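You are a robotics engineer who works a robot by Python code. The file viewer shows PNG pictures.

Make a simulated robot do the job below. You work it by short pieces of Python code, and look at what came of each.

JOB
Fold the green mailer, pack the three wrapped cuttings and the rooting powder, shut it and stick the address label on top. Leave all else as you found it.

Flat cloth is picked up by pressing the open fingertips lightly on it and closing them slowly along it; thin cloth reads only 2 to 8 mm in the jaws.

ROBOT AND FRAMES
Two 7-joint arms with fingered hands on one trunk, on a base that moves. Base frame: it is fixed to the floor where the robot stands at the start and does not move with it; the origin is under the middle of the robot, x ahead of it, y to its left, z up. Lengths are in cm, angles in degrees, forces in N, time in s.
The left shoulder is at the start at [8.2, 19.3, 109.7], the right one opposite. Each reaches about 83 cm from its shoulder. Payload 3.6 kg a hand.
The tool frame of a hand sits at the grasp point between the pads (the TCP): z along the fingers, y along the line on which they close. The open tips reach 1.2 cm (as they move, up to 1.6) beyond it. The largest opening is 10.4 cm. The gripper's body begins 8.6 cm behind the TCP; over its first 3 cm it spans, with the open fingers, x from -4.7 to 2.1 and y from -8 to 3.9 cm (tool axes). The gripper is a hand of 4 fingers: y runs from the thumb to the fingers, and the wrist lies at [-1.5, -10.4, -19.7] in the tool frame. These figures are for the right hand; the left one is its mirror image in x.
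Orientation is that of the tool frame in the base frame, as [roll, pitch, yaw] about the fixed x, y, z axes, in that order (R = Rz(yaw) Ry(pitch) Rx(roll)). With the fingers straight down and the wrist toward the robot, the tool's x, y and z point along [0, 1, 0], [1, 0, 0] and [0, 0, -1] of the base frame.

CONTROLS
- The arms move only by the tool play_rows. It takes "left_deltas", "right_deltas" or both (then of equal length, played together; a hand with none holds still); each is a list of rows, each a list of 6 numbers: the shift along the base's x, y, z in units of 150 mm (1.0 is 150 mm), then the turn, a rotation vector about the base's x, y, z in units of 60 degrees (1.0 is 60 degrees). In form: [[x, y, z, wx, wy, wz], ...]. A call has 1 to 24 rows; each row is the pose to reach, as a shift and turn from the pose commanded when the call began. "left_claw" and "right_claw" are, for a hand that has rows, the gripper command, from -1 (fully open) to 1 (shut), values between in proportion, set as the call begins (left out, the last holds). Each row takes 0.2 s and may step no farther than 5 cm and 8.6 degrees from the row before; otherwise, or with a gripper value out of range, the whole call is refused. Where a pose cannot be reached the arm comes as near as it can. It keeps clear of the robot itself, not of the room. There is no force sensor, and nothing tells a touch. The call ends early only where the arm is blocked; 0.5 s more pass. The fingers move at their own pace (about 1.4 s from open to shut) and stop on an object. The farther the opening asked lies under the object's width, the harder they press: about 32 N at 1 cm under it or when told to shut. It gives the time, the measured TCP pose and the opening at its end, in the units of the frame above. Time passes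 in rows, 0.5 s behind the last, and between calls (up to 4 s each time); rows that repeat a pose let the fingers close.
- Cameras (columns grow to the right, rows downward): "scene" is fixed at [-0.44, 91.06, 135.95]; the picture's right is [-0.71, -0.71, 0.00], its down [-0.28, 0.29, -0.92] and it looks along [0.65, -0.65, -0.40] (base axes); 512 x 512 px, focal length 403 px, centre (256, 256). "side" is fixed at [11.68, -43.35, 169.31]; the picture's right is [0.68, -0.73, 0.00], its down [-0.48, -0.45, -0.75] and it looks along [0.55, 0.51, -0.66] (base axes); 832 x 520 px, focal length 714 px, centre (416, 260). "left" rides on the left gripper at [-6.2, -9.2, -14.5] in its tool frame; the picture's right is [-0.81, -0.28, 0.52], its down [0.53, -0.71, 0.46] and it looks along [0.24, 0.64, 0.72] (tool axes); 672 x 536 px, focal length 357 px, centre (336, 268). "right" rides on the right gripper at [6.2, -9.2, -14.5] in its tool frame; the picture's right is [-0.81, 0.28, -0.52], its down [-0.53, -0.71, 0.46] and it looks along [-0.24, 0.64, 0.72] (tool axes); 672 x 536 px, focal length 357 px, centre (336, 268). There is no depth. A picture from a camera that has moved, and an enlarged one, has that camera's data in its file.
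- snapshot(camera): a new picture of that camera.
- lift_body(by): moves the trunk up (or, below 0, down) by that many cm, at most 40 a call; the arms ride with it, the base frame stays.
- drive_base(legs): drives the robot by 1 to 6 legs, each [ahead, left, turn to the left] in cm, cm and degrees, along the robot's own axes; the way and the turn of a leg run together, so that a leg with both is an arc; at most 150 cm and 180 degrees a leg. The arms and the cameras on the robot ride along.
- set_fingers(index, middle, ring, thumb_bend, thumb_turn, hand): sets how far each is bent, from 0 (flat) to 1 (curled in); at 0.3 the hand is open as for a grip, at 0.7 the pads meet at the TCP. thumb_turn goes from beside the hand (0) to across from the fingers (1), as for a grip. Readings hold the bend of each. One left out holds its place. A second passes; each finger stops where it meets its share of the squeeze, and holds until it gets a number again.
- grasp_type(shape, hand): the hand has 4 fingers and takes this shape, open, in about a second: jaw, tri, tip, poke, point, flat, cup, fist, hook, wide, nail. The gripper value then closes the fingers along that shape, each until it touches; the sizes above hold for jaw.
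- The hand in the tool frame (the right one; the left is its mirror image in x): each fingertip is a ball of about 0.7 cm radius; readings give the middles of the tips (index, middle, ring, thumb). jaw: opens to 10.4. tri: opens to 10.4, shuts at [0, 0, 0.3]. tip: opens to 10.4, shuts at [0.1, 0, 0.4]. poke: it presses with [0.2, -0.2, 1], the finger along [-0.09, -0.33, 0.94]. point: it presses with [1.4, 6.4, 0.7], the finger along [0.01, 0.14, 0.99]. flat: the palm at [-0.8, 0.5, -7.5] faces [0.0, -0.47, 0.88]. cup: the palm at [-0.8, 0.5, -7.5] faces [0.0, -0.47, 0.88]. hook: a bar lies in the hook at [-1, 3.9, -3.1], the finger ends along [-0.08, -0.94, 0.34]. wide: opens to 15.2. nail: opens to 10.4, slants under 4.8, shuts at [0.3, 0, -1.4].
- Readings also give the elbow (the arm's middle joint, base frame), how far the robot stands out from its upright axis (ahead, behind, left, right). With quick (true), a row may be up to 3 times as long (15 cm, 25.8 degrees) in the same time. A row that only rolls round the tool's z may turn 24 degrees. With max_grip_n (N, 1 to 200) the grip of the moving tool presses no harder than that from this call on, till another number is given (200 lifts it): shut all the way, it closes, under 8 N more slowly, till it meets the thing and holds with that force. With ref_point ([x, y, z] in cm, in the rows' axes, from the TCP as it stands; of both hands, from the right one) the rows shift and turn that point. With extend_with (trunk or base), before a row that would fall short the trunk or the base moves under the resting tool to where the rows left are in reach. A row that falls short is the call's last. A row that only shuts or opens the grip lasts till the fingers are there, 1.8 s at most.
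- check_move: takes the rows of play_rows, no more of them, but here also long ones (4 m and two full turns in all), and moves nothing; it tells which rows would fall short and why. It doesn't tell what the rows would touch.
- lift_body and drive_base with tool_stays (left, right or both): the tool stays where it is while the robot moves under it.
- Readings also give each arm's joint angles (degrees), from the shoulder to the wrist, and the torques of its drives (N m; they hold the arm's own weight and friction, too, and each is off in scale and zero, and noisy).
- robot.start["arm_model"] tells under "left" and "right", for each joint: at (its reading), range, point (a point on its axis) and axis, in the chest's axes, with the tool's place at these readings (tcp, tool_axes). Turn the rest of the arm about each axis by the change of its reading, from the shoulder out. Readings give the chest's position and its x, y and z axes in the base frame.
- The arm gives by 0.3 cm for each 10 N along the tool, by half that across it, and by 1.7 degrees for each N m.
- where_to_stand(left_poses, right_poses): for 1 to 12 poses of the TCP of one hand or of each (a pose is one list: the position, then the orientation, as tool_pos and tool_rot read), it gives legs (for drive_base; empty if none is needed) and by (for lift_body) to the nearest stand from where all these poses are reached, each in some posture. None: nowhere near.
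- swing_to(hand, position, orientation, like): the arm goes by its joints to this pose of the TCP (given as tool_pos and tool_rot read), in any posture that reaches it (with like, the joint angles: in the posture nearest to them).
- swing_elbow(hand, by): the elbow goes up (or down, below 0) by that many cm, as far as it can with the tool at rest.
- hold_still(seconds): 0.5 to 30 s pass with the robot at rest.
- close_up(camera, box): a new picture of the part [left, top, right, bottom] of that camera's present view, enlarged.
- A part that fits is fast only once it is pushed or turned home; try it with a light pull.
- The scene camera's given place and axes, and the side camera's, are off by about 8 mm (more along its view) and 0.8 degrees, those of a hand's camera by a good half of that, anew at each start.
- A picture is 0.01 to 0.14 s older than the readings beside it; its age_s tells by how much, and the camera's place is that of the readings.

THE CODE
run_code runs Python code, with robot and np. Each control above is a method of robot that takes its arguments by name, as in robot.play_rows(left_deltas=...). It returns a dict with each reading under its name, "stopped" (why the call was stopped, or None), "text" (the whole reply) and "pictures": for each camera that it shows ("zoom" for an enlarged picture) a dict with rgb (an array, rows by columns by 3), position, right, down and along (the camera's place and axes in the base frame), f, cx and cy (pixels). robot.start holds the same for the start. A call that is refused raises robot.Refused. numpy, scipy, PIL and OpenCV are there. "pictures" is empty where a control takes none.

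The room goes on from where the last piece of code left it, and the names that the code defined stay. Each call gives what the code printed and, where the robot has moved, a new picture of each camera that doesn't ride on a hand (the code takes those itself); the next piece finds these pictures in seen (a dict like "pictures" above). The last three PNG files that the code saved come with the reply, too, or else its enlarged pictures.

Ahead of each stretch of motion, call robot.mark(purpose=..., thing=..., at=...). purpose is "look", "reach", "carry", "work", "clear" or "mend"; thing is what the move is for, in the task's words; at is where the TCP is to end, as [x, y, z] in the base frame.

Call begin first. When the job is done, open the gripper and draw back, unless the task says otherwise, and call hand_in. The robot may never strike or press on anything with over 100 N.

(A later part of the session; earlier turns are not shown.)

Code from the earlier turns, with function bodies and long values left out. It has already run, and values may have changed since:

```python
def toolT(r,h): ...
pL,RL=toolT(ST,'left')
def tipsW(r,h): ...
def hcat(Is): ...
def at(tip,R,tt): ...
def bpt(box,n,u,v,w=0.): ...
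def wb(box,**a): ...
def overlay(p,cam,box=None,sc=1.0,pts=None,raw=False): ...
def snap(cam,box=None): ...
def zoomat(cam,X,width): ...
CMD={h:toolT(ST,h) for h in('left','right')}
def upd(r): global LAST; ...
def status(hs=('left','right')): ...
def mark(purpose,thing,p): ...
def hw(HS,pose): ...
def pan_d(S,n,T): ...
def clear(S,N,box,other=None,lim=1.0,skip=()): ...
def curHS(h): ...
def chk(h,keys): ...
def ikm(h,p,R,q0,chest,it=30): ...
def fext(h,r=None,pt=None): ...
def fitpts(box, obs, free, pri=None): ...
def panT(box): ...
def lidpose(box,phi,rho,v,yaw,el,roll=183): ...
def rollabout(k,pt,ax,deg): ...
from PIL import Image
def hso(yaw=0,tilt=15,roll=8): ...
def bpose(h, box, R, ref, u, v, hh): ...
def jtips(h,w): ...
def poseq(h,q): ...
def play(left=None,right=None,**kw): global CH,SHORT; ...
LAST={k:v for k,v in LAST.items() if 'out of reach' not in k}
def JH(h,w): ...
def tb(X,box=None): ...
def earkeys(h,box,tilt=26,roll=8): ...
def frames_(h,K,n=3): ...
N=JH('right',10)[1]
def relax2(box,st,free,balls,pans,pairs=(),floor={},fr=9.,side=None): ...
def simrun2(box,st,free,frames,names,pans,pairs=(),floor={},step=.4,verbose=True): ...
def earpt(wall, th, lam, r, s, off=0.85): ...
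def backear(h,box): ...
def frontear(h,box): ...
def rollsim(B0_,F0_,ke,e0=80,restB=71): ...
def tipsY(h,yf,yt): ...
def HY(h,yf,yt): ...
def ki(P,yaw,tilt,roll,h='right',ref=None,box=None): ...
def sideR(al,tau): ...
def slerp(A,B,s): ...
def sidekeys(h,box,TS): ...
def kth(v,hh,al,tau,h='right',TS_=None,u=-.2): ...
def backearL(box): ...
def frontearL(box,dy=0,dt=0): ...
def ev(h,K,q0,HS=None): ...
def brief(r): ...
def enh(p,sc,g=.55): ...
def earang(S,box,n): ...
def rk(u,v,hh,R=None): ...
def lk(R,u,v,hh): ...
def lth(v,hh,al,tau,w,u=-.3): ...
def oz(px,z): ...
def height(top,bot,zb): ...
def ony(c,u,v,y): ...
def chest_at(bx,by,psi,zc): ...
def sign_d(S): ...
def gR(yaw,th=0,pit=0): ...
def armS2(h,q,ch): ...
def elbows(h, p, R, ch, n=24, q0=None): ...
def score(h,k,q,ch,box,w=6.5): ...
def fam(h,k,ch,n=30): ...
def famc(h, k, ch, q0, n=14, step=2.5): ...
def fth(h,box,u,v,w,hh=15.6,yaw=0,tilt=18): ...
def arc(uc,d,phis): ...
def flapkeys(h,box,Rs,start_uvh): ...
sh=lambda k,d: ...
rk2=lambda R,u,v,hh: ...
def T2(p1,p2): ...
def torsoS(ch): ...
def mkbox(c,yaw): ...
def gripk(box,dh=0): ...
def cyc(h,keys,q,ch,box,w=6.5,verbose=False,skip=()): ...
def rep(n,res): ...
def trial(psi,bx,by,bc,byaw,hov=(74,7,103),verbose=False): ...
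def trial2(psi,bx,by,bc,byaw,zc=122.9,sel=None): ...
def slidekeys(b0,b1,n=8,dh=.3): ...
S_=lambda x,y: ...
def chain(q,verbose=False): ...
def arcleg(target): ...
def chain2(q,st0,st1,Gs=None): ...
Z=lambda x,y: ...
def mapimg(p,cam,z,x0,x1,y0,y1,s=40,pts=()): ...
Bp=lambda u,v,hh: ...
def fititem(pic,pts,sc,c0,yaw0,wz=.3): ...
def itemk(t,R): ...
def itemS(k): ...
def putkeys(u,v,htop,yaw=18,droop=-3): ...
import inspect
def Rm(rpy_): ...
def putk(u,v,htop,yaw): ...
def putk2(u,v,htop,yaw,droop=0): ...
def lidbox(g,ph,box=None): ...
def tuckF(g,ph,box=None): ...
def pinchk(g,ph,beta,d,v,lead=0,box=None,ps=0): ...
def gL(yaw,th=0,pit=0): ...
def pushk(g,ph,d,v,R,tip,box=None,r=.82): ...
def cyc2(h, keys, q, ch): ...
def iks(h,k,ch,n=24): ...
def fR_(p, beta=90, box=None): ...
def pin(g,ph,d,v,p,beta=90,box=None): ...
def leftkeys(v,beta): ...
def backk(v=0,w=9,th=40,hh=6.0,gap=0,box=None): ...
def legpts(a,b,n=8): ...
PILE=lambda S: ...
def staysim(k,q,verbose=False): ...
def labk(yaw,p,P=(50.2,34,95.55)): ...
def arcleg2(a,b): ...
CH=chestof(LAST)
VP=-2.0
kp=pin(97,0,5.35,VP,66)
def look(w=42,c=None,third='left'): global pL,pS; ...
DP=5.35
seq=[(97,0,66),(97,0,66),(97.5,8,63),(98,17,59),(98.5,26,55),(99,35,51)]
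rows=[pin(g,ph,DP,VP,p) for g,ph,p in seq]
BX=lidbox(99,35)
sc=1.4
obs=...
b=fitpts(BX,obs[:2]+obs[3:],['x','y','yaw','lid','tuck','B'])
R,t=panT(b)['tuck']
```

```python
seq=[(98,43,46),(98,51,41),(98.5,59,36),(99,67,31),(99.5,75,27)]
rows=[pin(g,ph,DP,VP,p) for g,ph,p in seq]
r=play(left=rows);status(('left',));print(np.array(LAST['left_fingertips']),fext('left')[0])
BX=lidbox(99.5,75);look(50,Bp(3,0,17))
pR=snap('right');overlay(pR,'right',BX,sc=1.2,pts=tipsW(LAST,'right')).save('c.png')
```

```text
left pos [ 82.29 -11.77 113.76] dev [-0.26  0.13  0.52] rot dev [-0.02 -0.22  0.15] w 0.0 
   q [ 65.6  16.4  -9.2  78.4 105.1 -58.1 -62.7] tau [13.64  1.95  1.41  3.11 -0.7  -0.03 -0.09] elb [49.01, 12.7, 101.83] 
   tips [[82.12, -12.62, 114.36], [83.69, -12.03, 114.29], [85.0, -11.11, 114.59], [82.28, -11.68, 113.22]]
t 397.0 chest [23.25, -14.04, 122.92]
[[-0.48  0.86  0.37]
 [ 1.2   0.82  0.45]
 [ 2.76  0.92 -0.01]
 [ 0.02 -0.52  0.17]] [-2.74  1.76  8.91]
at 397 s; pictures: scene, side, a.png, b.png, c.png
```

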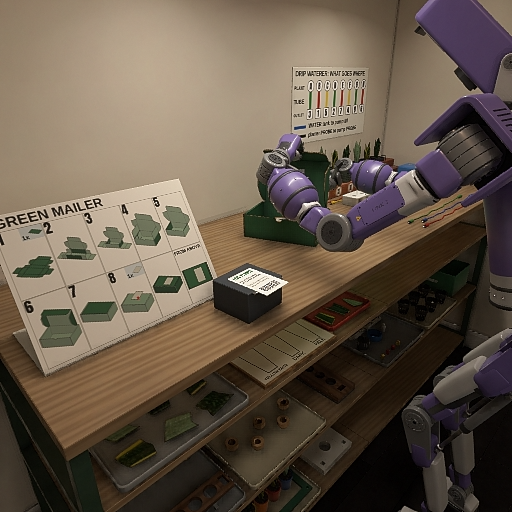

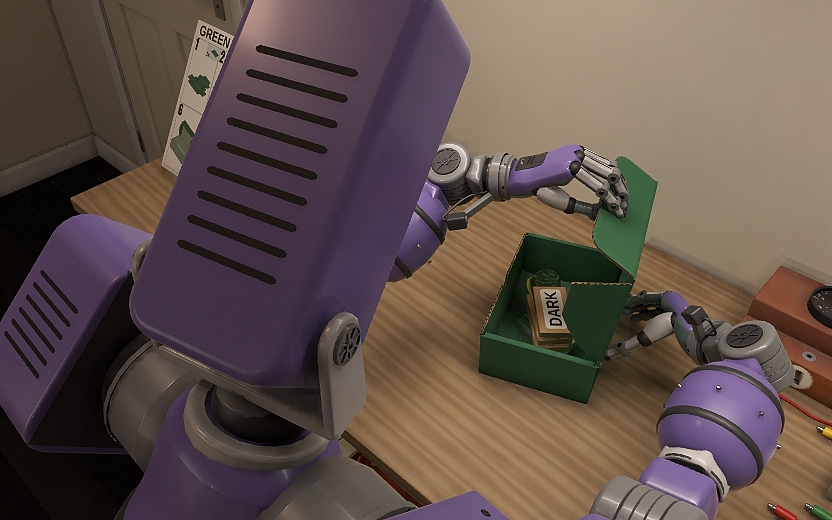

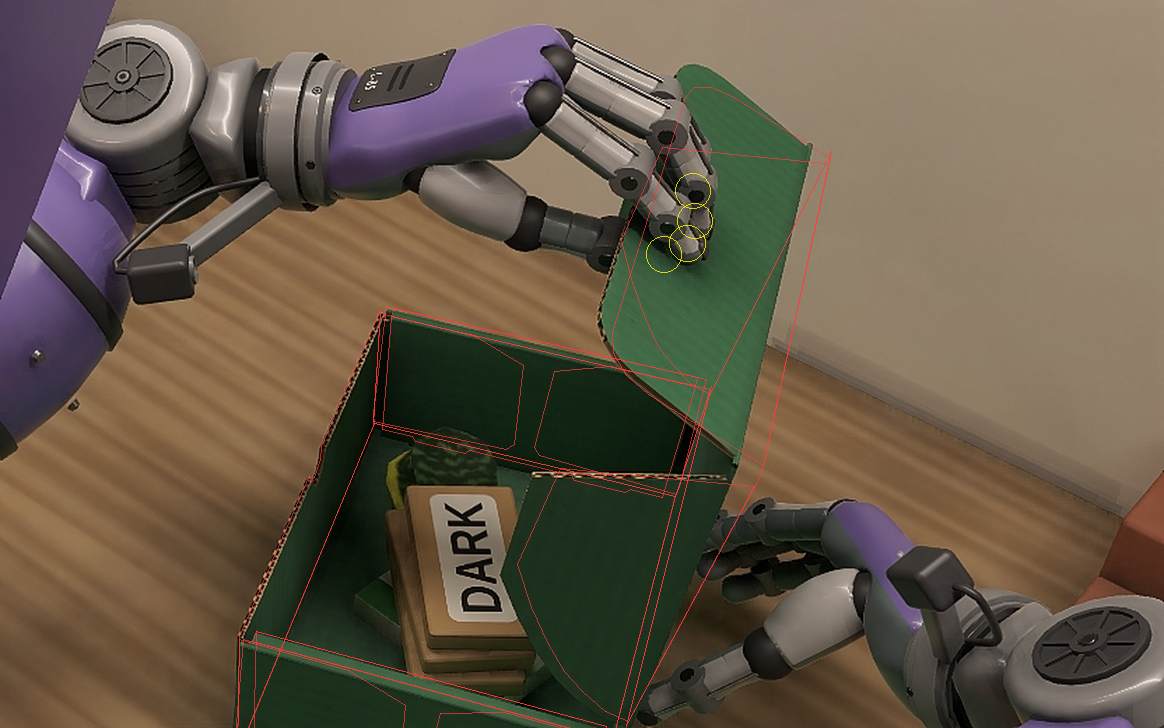

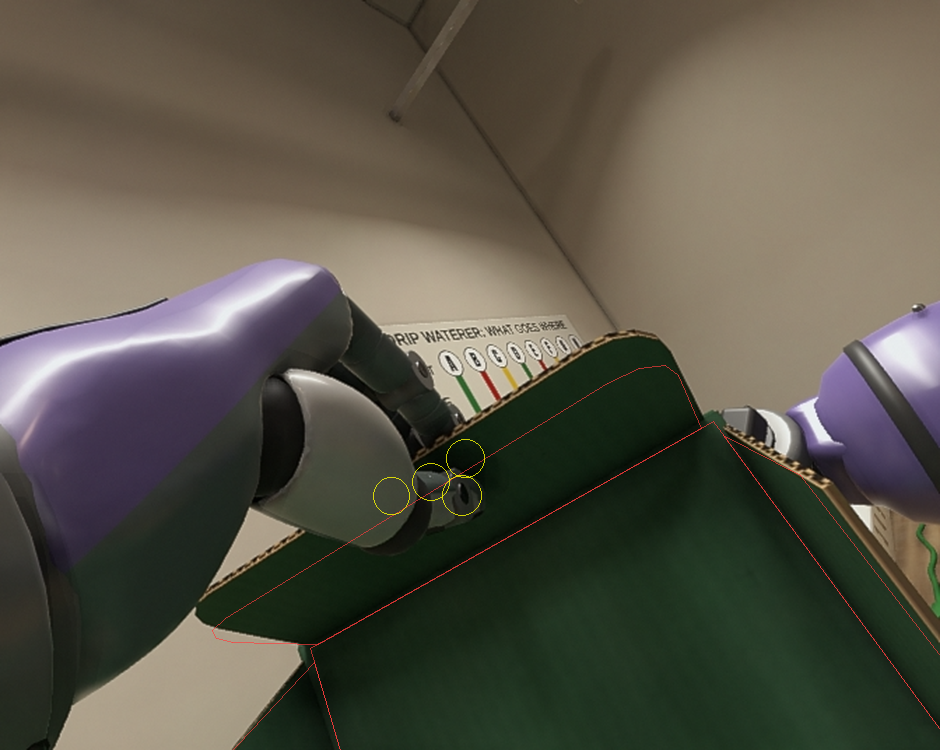

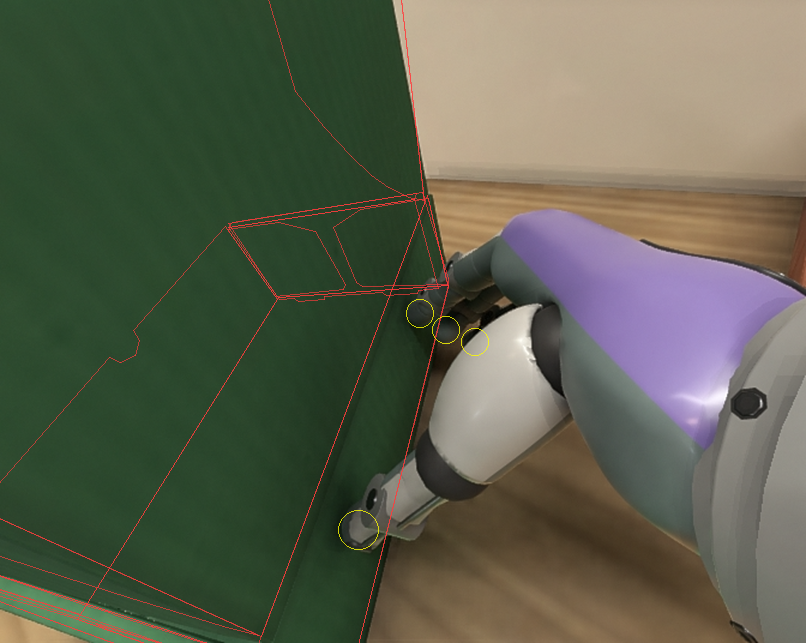

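```python
obs=[(pS,'side','fR',(27.88,-17.85),np.array([532,475])/sc),(pS,'side','lid',(30.84,-11.11),np.array([735,463])/sc),(pS,'side','lid',(30.84,11.11),np.array([810,146])/sc),
     (pS,'side','tuck',(37.91,-8.53),np.array([600,312])/sc),(pS,'side','tuck',(35.91,-10.58),np.array([626,371])/sc),(pL,'left','lid',(30.84,-11.11),np.array([713,412])/sc),(pL,'left','lid',(30.84,11.11),np.array([299,650])/sc),
     (pL,'left','tuck',(37.91,-8.53),np.array([605,335])/sc),
     (pS,'side','F',(-15.6,12.03),np.array([383,314])/sc),(pS,'side','F',(-15.6,-12.03),np.array([241,634])/sc)]
b=fitpts(BX,obs,['x','y','lid','tuck','B'])
print('gamma',180-b['a']['B']-b['a']['lid'])
overlay(pS,'side',b,sc=1.4,pts=tipsW(LAST,'left')).save('a.png');overlay(pL,'left',b,sc=1.4,pts=tipsW(LAST,'left')).save('b.png')
R,t=panT(b)['tuck'];print(((tipsW(LAST,'left')-t)@R-[30.84,0,0]).round(2))
```

```text
{'x': np.float64(82.12), 'y': np.float64(-6.14), 'lid': np.float64(-0.66), 'tuck': np.float64(61.23), 'B': np.float64(86.19)} res [ 0.09  0.   -0.16  0.2  -0.18  0.02  0.02 -0.06  0.18  0.19  0.29  0.1  -0.01  0.16 -0.38  0.38 -0.03 -0.01  0.    0.3 ]
gamma 94.46117909971777
[[ 4.82 -2.44 -0.83]
 [ 4.74 -0.76 -0.8 ]
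 [ 5.21  0.8  -0.85]
 [ 4.87 -1.94  0.56]]
at 397 s; pictures: a.png, b.png
```

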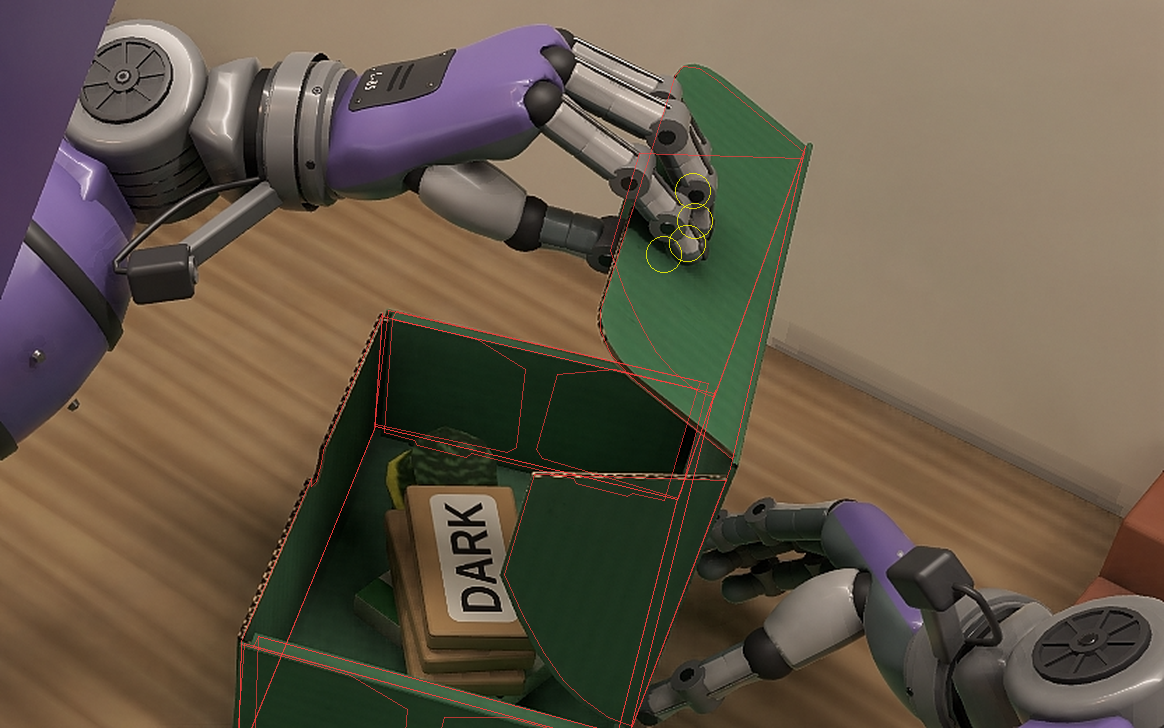

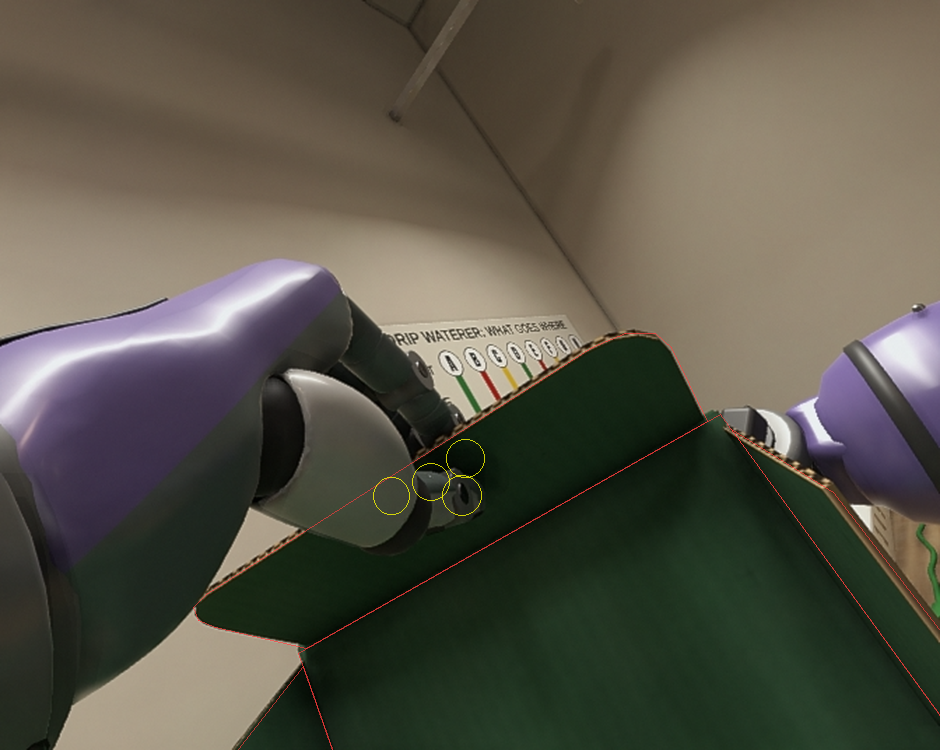

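```python
BOX=wb(b,lid=-4,tuck=0);BY=BOX['yaw']
def pin2(g,ph,d,p,off=(0,0,0)):
    o,R=tuckF(g,ph);k=at(o+R@np.array([d,VP+.1,0]),fR_(p),[0,.15,.3]);return (k[0]+off,k[1])
DEV=toolT(LAST,'left')[0]-CMD['left'][0];print(DEV,pin2(94.5,61.2,4.8,27,-DEV)[0]-CMD['left'][0])
rows=[pin2(g,ph,4.75,p,-DEV*.9) for g,ph,p in((95.5,69,24),(96.5,77,21.5),(97.5,85,19),(98.5,92,17),(99,99,15))]
r=play(left=rows);status(('left',));print(np.array(LAST['left_fingertips']),fext('left')[0])
BX=lidbox(99,99);look(50,Bp(3,0,17))
```

```text
[-0.26  0.13  0.52] [ 0.04  0.06 -0.1 ]
left pos [ 82.39 -12.12 110.82] dev [-0.34  0.13  0.47] rot dev [-0.59 -0.67 -0.05] w 0.0 
   q [ 60.8  10.5  -4.6  70.3 118.4 -60.4 -82.5] tau [12.25  1.64  0.1   3.14 -1.27 -0.1  -0.09] elb [47.47, 9.79, 99.7] 
   tips [[82.15, -12.83, 111.56], [83.74, -12.26, 111.51], [85.11, -11.21, 111.66], [82.47, -12.3, 110.15]]
t 398.5 chest [23.24, -14.04, 122.97]
[[-0.48  0.86  0.37]
 [ 1.2   0.82  0.45]
 [ 2.87  0.84 -0.03]
 [ 0.   -0.6   0.35]] [-1.73  1.97 11.06]
at 398 s; pictures: scene, side, a.png, b.png
```

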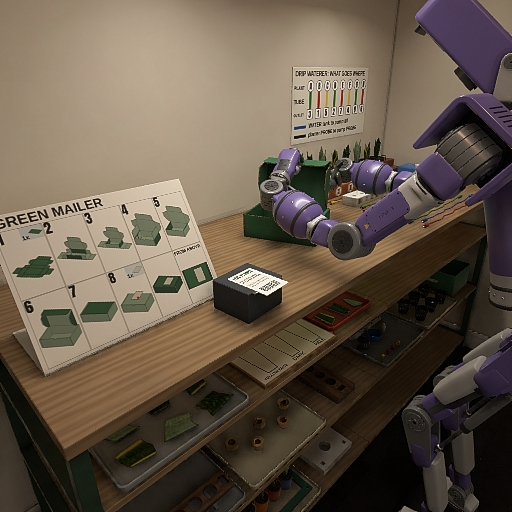

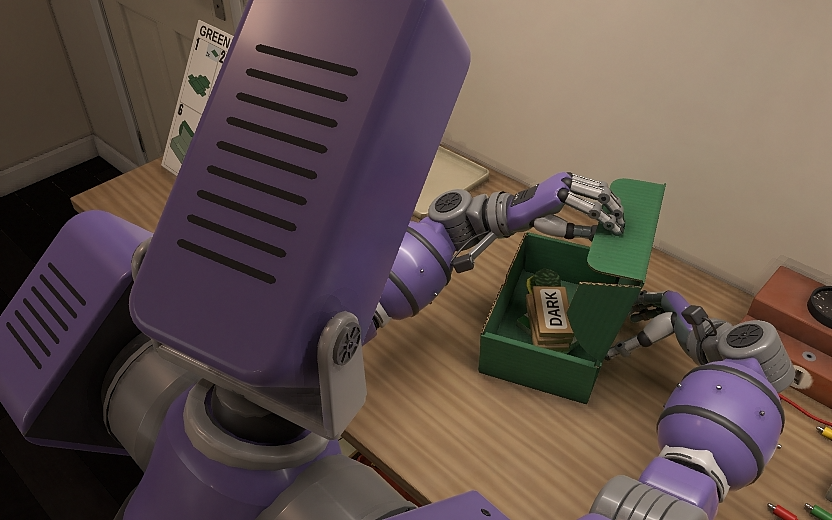

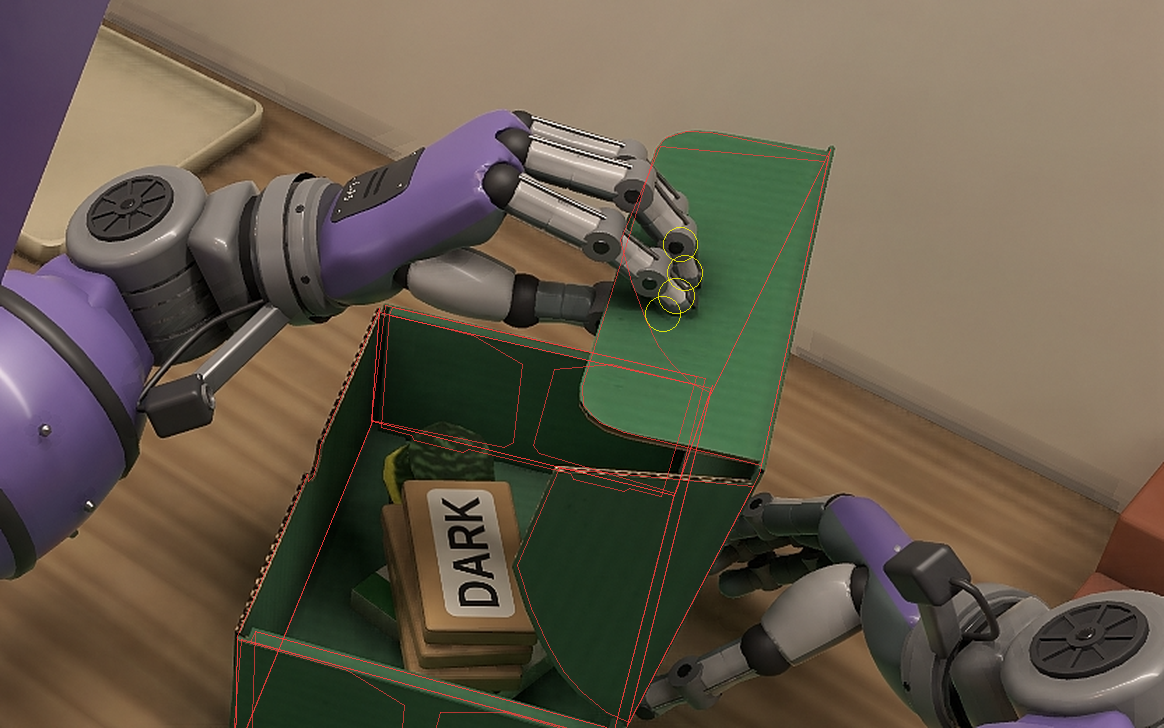

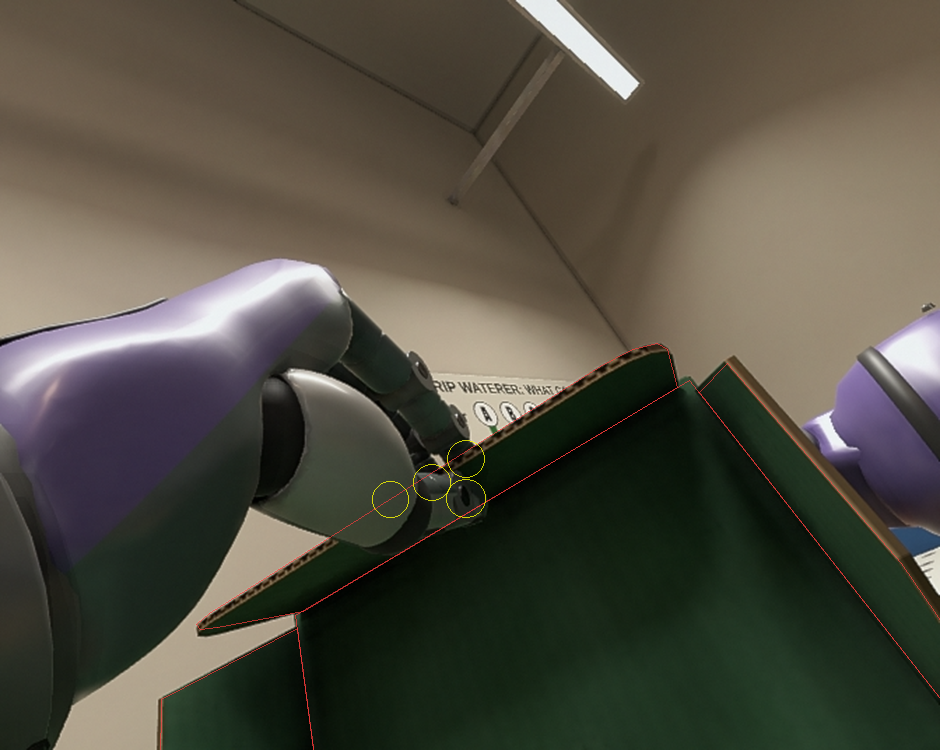

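```python
r=upd(robot.set_fingers(thumb_bend=.3,hand='left'));brief(r);status(('left',));print(fext('left')[0])
look(50,Bp(3,0,17))
R,t=panT(BX)['tuck'];print(((tipsW(LAST,'left')-t)@R-[30.84,0,0]).round(2))
```

```text
t: 399.7
left_tool_pos: [82.5, -12.26, 110.59]
left_grip_width: 4.57
left_bend: [0.67, 0.67, 0.69, 0.33, 1.0]
left_fingertips: [[-0.48, 0.98, 0.47], [1.11, 1.03, 0.4], [2.77, 0.76, 0.13], [0.71, -4.9, 0.44]]
right_tool_pos: [84.03, -15.73, 94.01]
right_grip_width: 9.17
right_bend: [0.36, 0.36, 0.35, 0.34, 0.98]
right_fingertips: [[0.58, 5.19, 0.38], [-1.1, 5.21, 0.35], [-2.75, 5.37, 0.06], [0.04, -5.35, 0.27]]
left pos [ 82.5  -12.26 110.59] dev [-0.23 -0.01  0.24] rot dev [-0.11 -0.26  0.15] w 4.57 
   q [ 60.8  10.6  -4.8  70.2 118.1 -60.4 -82.3] tau [16.01  1.95  1.55  4.87  0.09  0.18 -0.08] elb [47.61, 9.93, 99.62] 
   tips [[82.32, -13.09, 111.42], [83.77, -12.44, 111.49], [85.18, -11.51, 111.3], [82.86, -11.22, 105.74]]
t 399.7 chest [23.26, -14.03, 122.96]
[-1.44  0.06  4.87]
[[ 4.26 -2.43 -0.53]
 [ 4.31 -0.84 -0.6 ]
 [ 4.65  0.82 -0.42]
 [ 5.79 -1.22  5.14]]
at 400 s; pictures: scene, side, a.png, b.png
```

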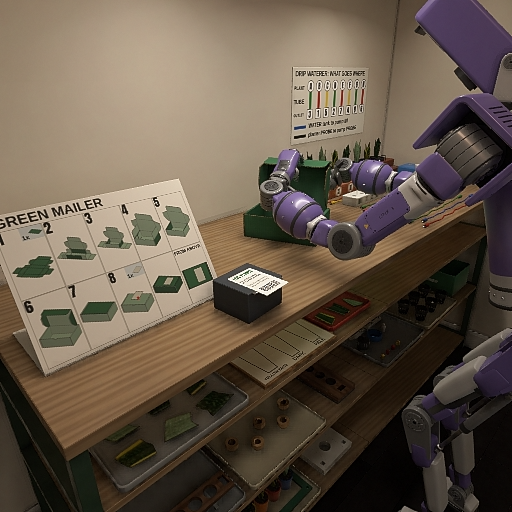

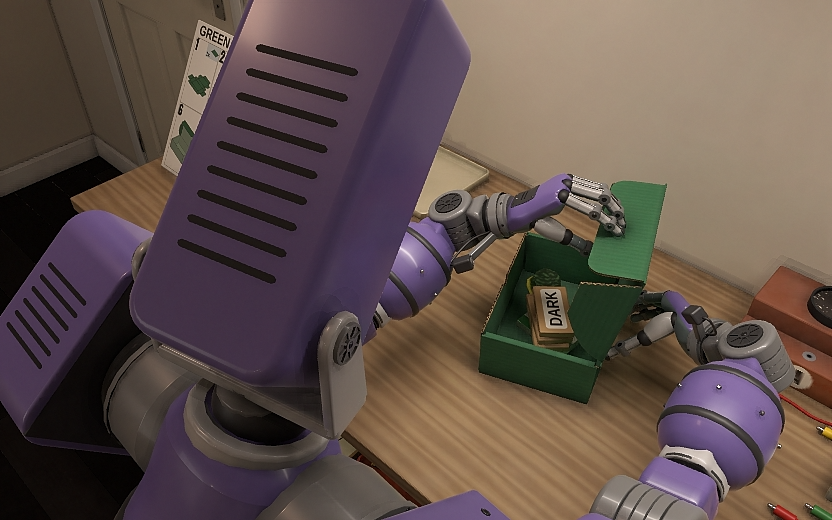

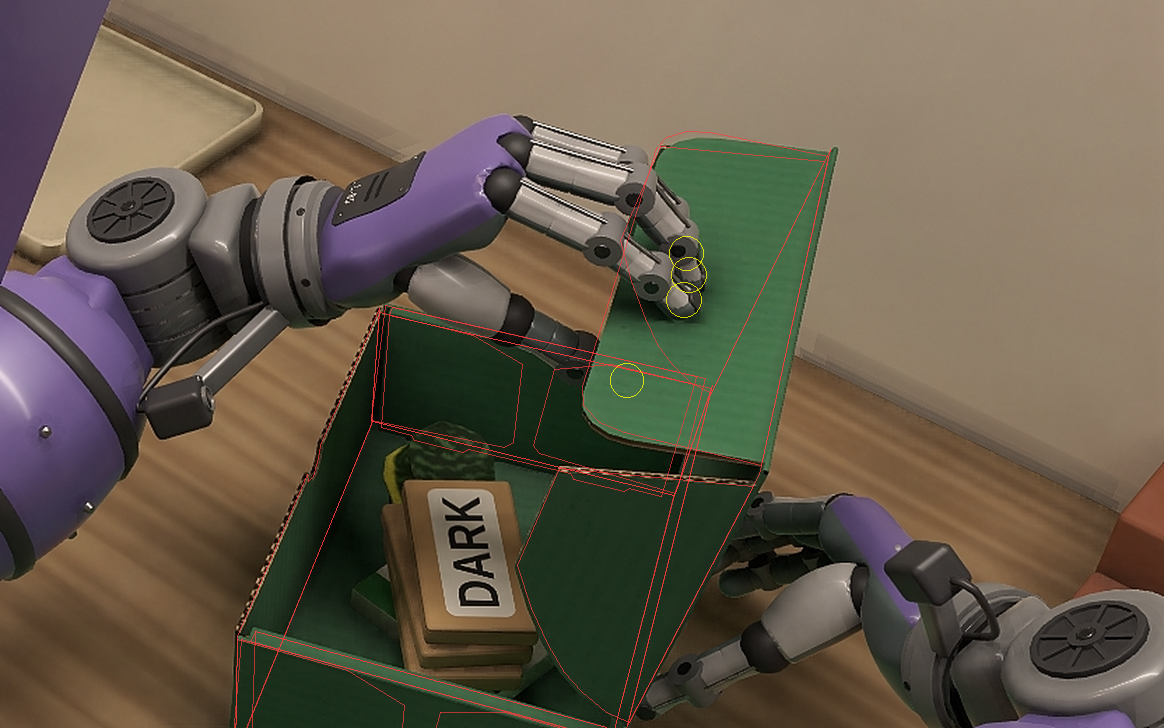

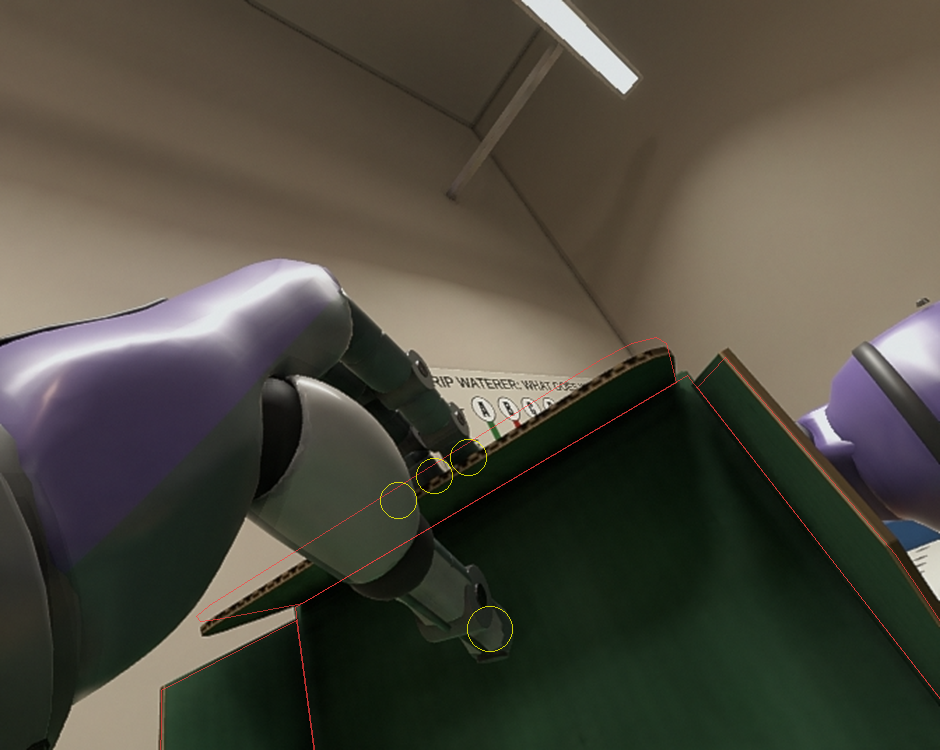

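```python
TIP=np.array(LAST['left_fingertips'])[:2].mean(0);HSL=curHS('left')
def pushseq(g,ph,p,r=.52,d0=4.35,g0=99.7,ph0=103,p0=15):
    d=d0-.8*np.radians((g0-g)+(ph-ph0)+(p-p0));return pushk(g,ph,d,-1.6,fR_(p),TIP,r=r),d
print(pushseq(99.7,103,15)[0][0]-CMD['left'][0])
gs=[94,87,79.5,72,64.5,57,50,43.5,37.5,32];rows=[];q=np.array(LAST['left_joint angles'],float)
for g in gs+[26,20,16]:
    p=15+(99.7-g)/(99.7-20)*19;k,d=pushseq(g,101,p)
    if g>=32:rows.append(k)
    q,e,P=ikm('left',*k,q,CH);S=np.vstack([hw(HSL,k),armS2('left',q,CH)])
    m=np.array([n[:3] not in('idx','mid','rin') for n in N]+[True]*10)
    print(g,'d %.2f p %.0f'%(d,p),q.round(0),clear(S,N,lidbox(g,101),lim=2.2),'| thumb-tuck %.1f'%pan_d(S[m],'tuck',panT(lidbox(g,101)))[0].min(),'tip',tb(bpt(lidbox(g,101),'tuck',37.91,0))[0].round(1))
print(chk('left',rows))
```

```text
[-0.17 -0.08 -0.09]
94 d 4.28 p 16 [ 60.  13.  -5.  71. 118. -61. -81.] tuck:-0.38(ringT) | thumb-tuck 2.8 tip [ 2.4 -0.  22.2]
87 d 4.16 p 18 [ 59.  15.  -5.  73. 118. -61. -79.] tuck:-0.33(ringT) | thumb-tuck 2.4 tip [ 0.7 -0.  21.3]
79.5 d 4.03 p 20 [ 57.  17.  -4.  75. 118. -62. -77.] tuck:-0.32(idxT) | thumb-tuck 2.0 tip [-1.  -0.  20.2]
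72 d 3.90 p 22 [ 56.  20.  -4.  76. 118. -64. -77.] tuck:-0.32(idxT) | thumb-tuck 1.7 tip [-2.5  0.  18.9]
64.5 d 3.77 p 23 [ 55.  22.  -3.  76. 118. -65. -76.] tuck:-0.32(idxT) | thumb-tuck 1.5 tip [-3.9 -0.  17.4]
57 d 3.64 p 25 [ 54.  23.  -3.  76. 118. -66. -77.] tuck:-0.32(idxT) | thumb-tuck 1.5 tip [-5.   0.  15.7]
50 d 3.52 p 27 [ 53.  24.  -2.  76. 118. -67. -77.] tuck:-0.32(idxT) | thumb-tuck 1.5 tip [-5.9 -0.  14. ]
43.5 d 3.41 p 28 [ 52.  25.  -2.  75. 118. -68. -78.] F:2.00(thT) lid:2.05(mid2) tuck:-0.32(idxT) | thumb-tuck 1.5 tip [-6.5 -0.  12.3]
37.5 d 3.30 p 30 [ 51.  26.  -2.  74. 118. -69. -79.] F:0.73(thT) lid:1.72(mid2) tuck:-0.31(idxT) | thumb-tuck 1.5 tip [-6.9 -0.  10.8]
32 d 3.21 p 31 [ 50.  27.  -2.  73. 117. -70. -80.] F:0.22(thT) lid:1.42(mid2) tuck:-0.31(idxT) | thumb-tuck 1.7 tip [-7.1 -0.   9.3]
26 d 3.10 p 33 [ 50.  27.  -3.  72. 117. -71. -81.] F:0.82(thT) lid:1.09(mid2) tuck:-0.31(idxT) | thumb-tuck 2.0 tip [-7.1 -0.   7.7]
20 d 3.00 p 34 [ 50.  27.  -3.  71. 116. -71. -83.] F:1.30(thT) lid:0.78(mid2) tuck:-0.30(idxT) | thumb-tuck 2.5 tip [-7. -0.  6.]
16 d 2.93 p 35 [ 50.  27.  -3.  69. 116. -72. -84.] F:0.77(ringT) lid:0.57(mid2) tuck:-0.30(idxT) | thumb-tuck 2.8 tip [-6.9  0.   5. ]
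every row is in reach
at 400 s; pictures: scene, side
```

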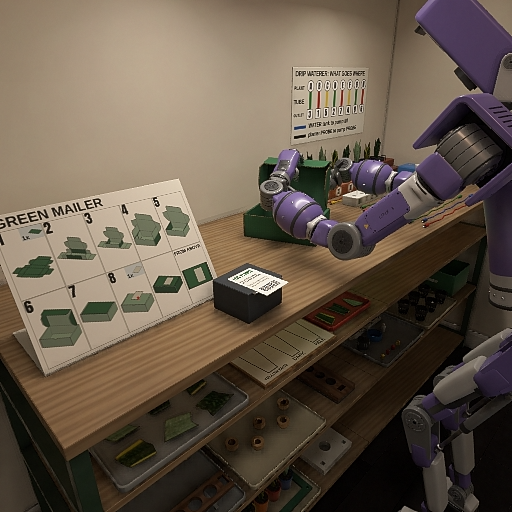

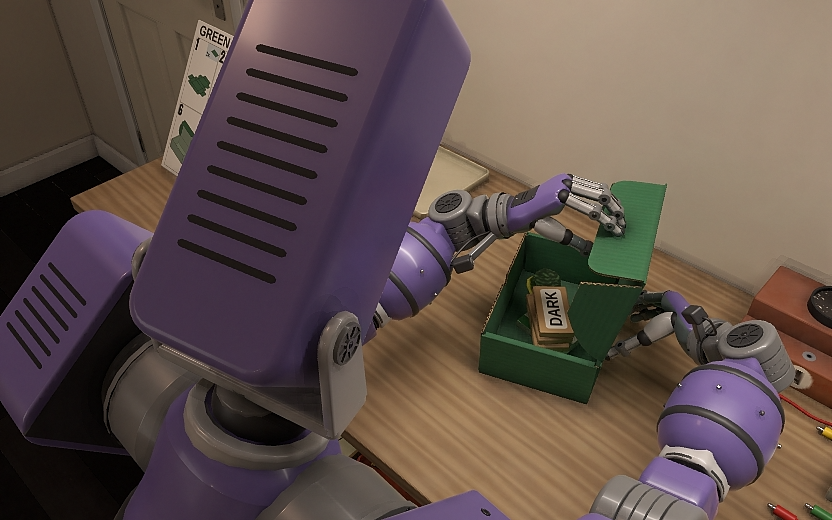

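```python
pf=lambda g:np.interp(g,[14,20,32,40,99.7],[36,38,42,40,15])
rows=[pushseq(g,101,pf(g))[0] for g in(95,88,81,73.5,66,58.5,51,44)]
mark('work','mailer lid: shut it, tuck inside',pushseq(16,101,36)[0][0])
r=play(left=rows);status(('left',));print(fext('left')[0],fext('right')[0])
BX=lidbox(44,101);look(40,Bp(0,0,10))
R,t=panT(BX)['tuck'];print(((tipsW(LAST,'left')-t)@R-[30.84,0,0]).round(2))
```

```text
left pos [ 78.07  -1.33 103.41] dev [-0.11  0.19 -0.03] rot dev [-0.21 -0.08 -0.05] w 5.56 
   q [ 53.8  31.2  -8.   80.5 112.5 -65.3 -69. ] tau [16.26  5.96  5.55  5.5   1.13  0.28  0.05] elb [43.24, 20.02, 100.48] 
   tips [[77.99, -2.41, 103.89], [79.65, -1.92, 103.9], [80.82, -0.74, 104.06], [77.52, 2.23, 98.73]]
t 401.8 chest [23.41, -14.07, 123.03]
[ 0.49 -1.24 -0.2 ] [-0.2  -0.52  4.61]
[[ 3.44 -2.43 -0.66]
 [ 3.34 -0.7  -0.53]
 [ 3.57  0.82 -1.16]
 [10.21 -1.13 -1.61]]
at 402 s; pictures: scene, side, a.png, b.png
```

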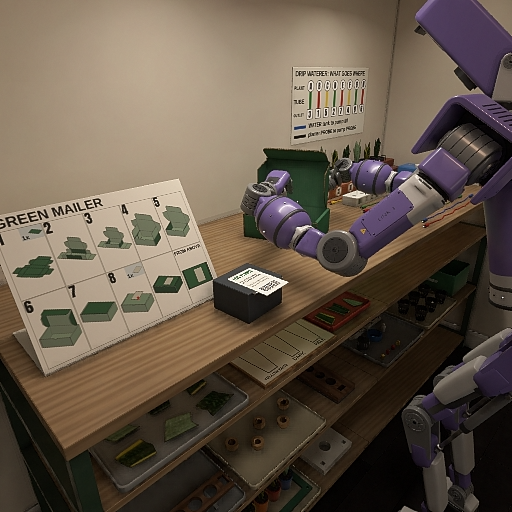

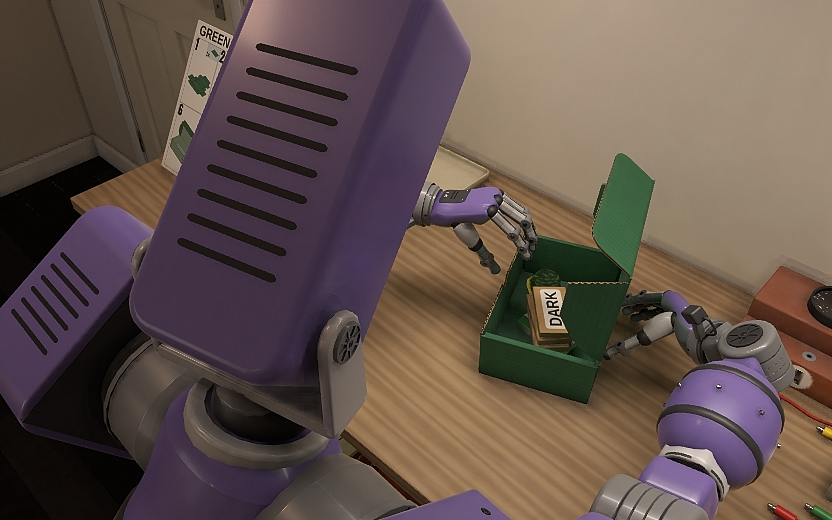

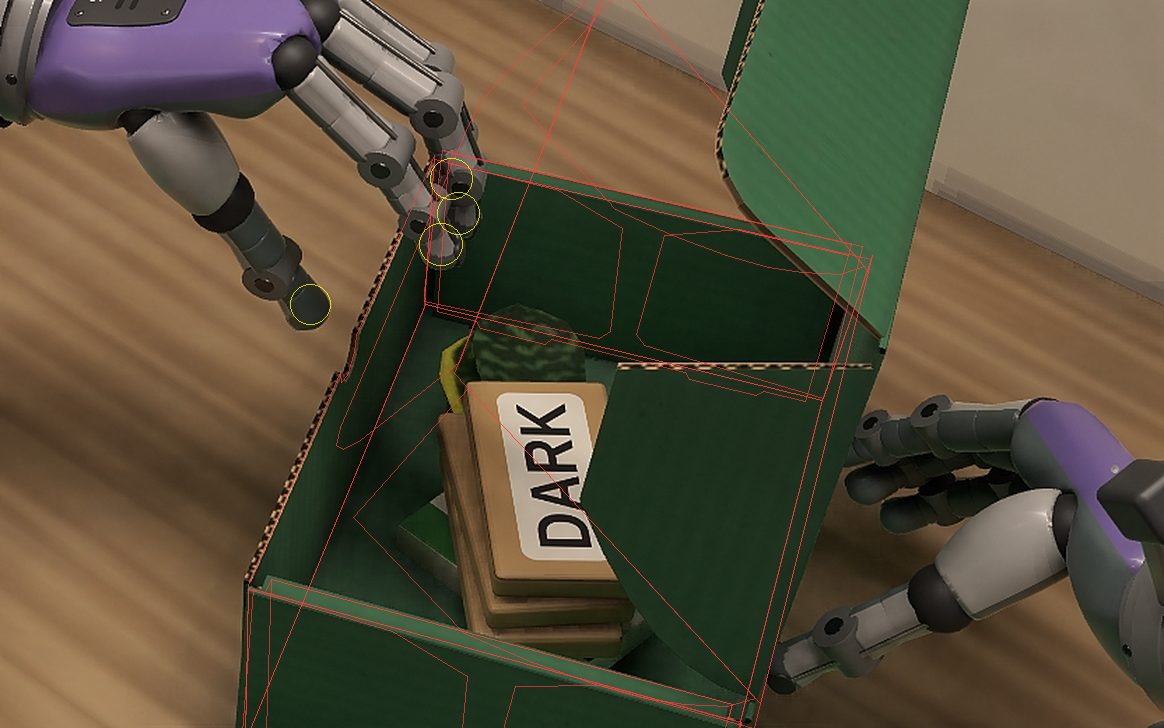

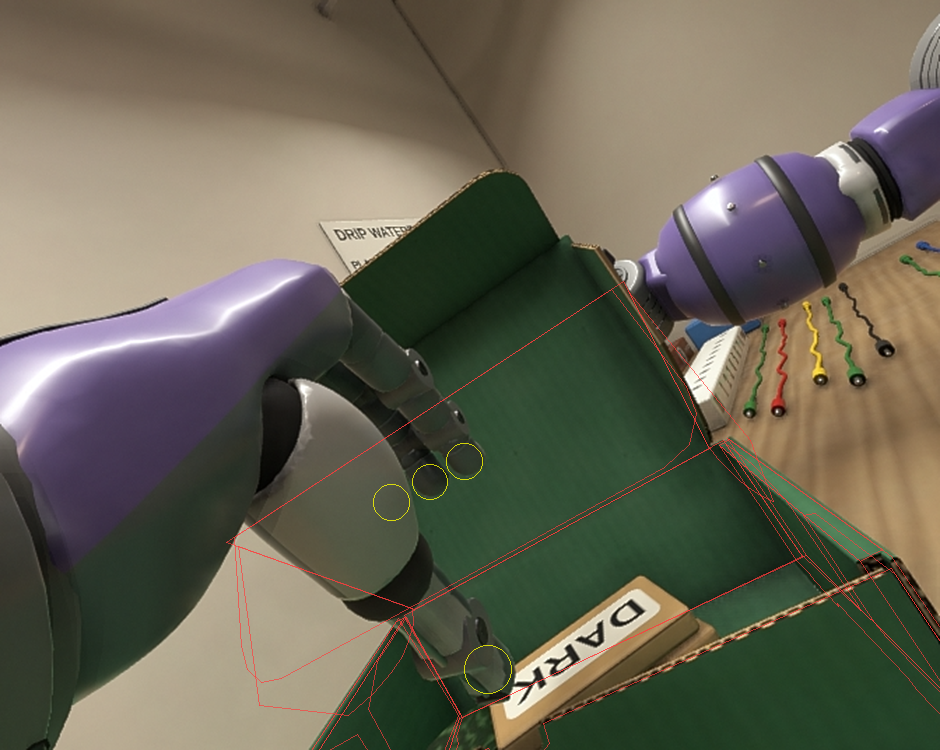

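```python
b0=lidbox(93,50)
z1=zoomat('left',bpt(b0,'fR',16.5,-12.8),9);z2=zoomat('scene',bpt(b0,'fL',16.5,12.8),9);z3=zoomat('side',bpt(b0,'fR',16.5,-12.8),9);z4=zoomat('left',bpt(b0,'fL',17,13.8),10)
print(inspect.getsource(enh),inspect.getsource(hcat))
def br(z,g=.55): return Image.fromarray((255*(z['rgb']/255.)**g).astype(np.uint8))
br(z1).resize((1008,804)).save('a.png');br(z3).save('b.png');hcat([br(z2),br(z4)]).save('c.png')
```

```text
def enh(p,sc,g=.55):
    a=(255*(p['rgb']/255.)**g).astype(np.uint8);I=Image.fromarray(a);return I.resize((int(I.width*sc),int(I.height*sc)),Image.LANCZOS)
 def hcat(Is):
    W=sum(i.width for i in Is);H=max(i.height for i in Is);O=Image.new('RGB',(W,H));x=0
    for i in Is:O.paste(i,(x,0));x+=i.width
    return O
at 402 s; pictures: a.png, b.png, c.png
```

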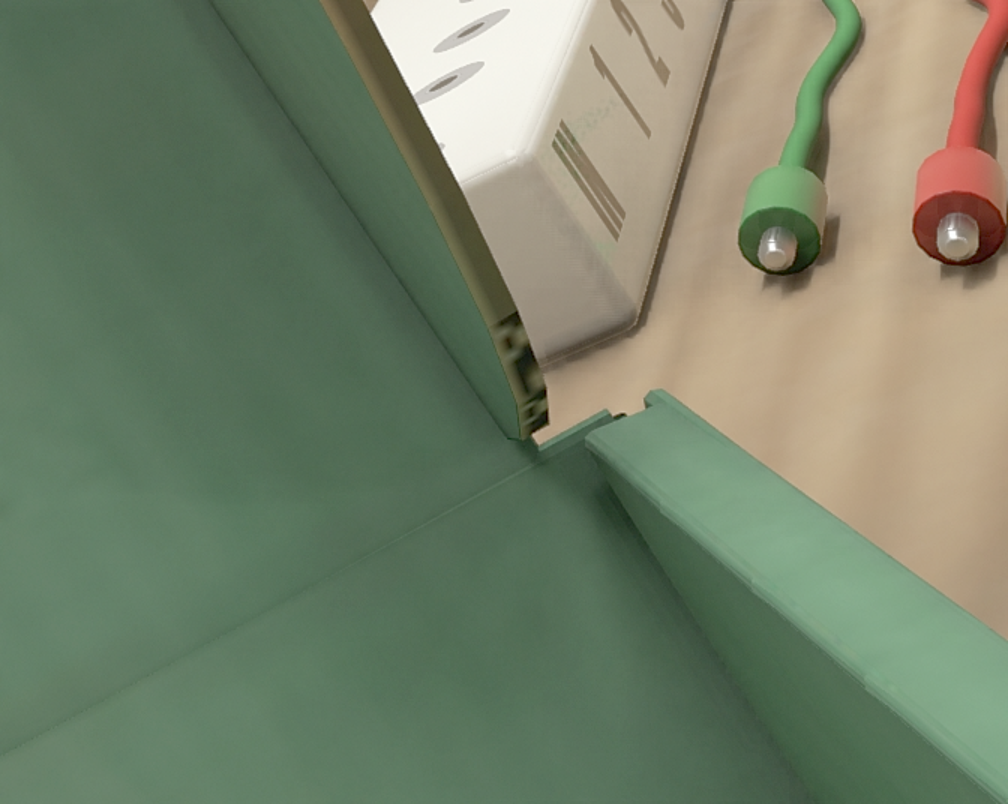

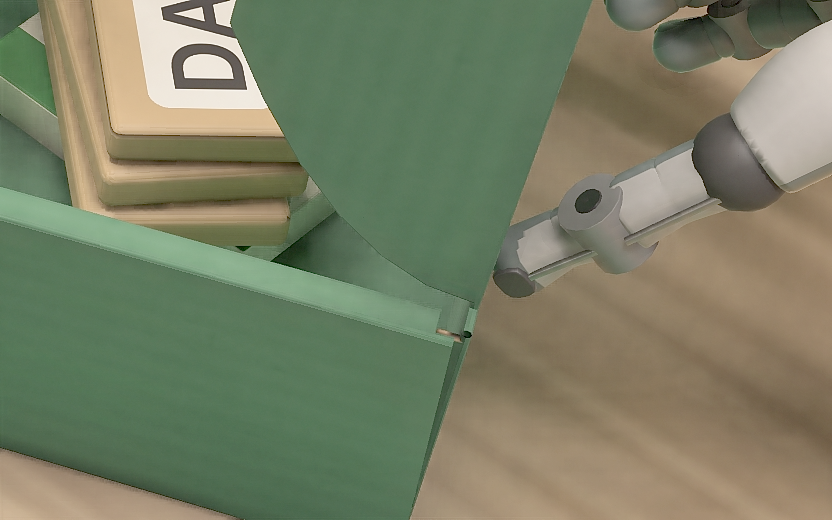

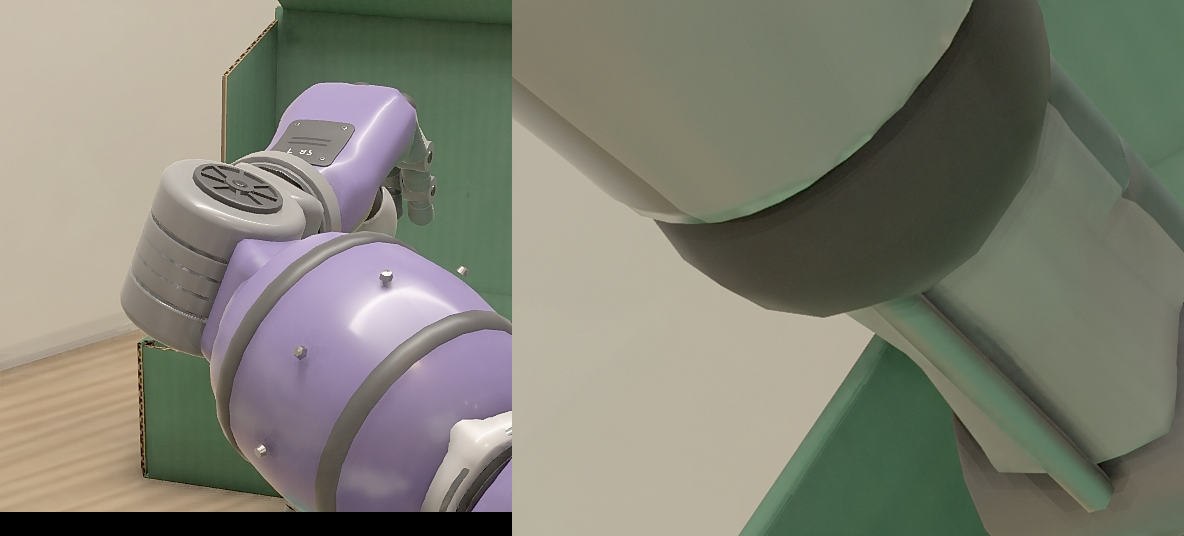

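```python
pS=zoomat('side',Bp(5,0,17),48);pC=zoomat('scene',Bp(5,0,18),32);pL=snap('left')
b0=lidbox(93,50)
def ov(p,cam,b,sc,g=.6):
    q=dict(p);q['rgb']=(255*(p['rgb']/255.)**g).astype(np.uint8);return overlay(q,cam,b,sc=sc)
ov(pS,'side',b0,1.5).save('a.png');ov(pC,'scene',b0,2).save('b.png');ov(pL,'left',b0,1.8).save('c.png')
```

```text
at 402 s; pictures: a.png, b.png, c.png
```

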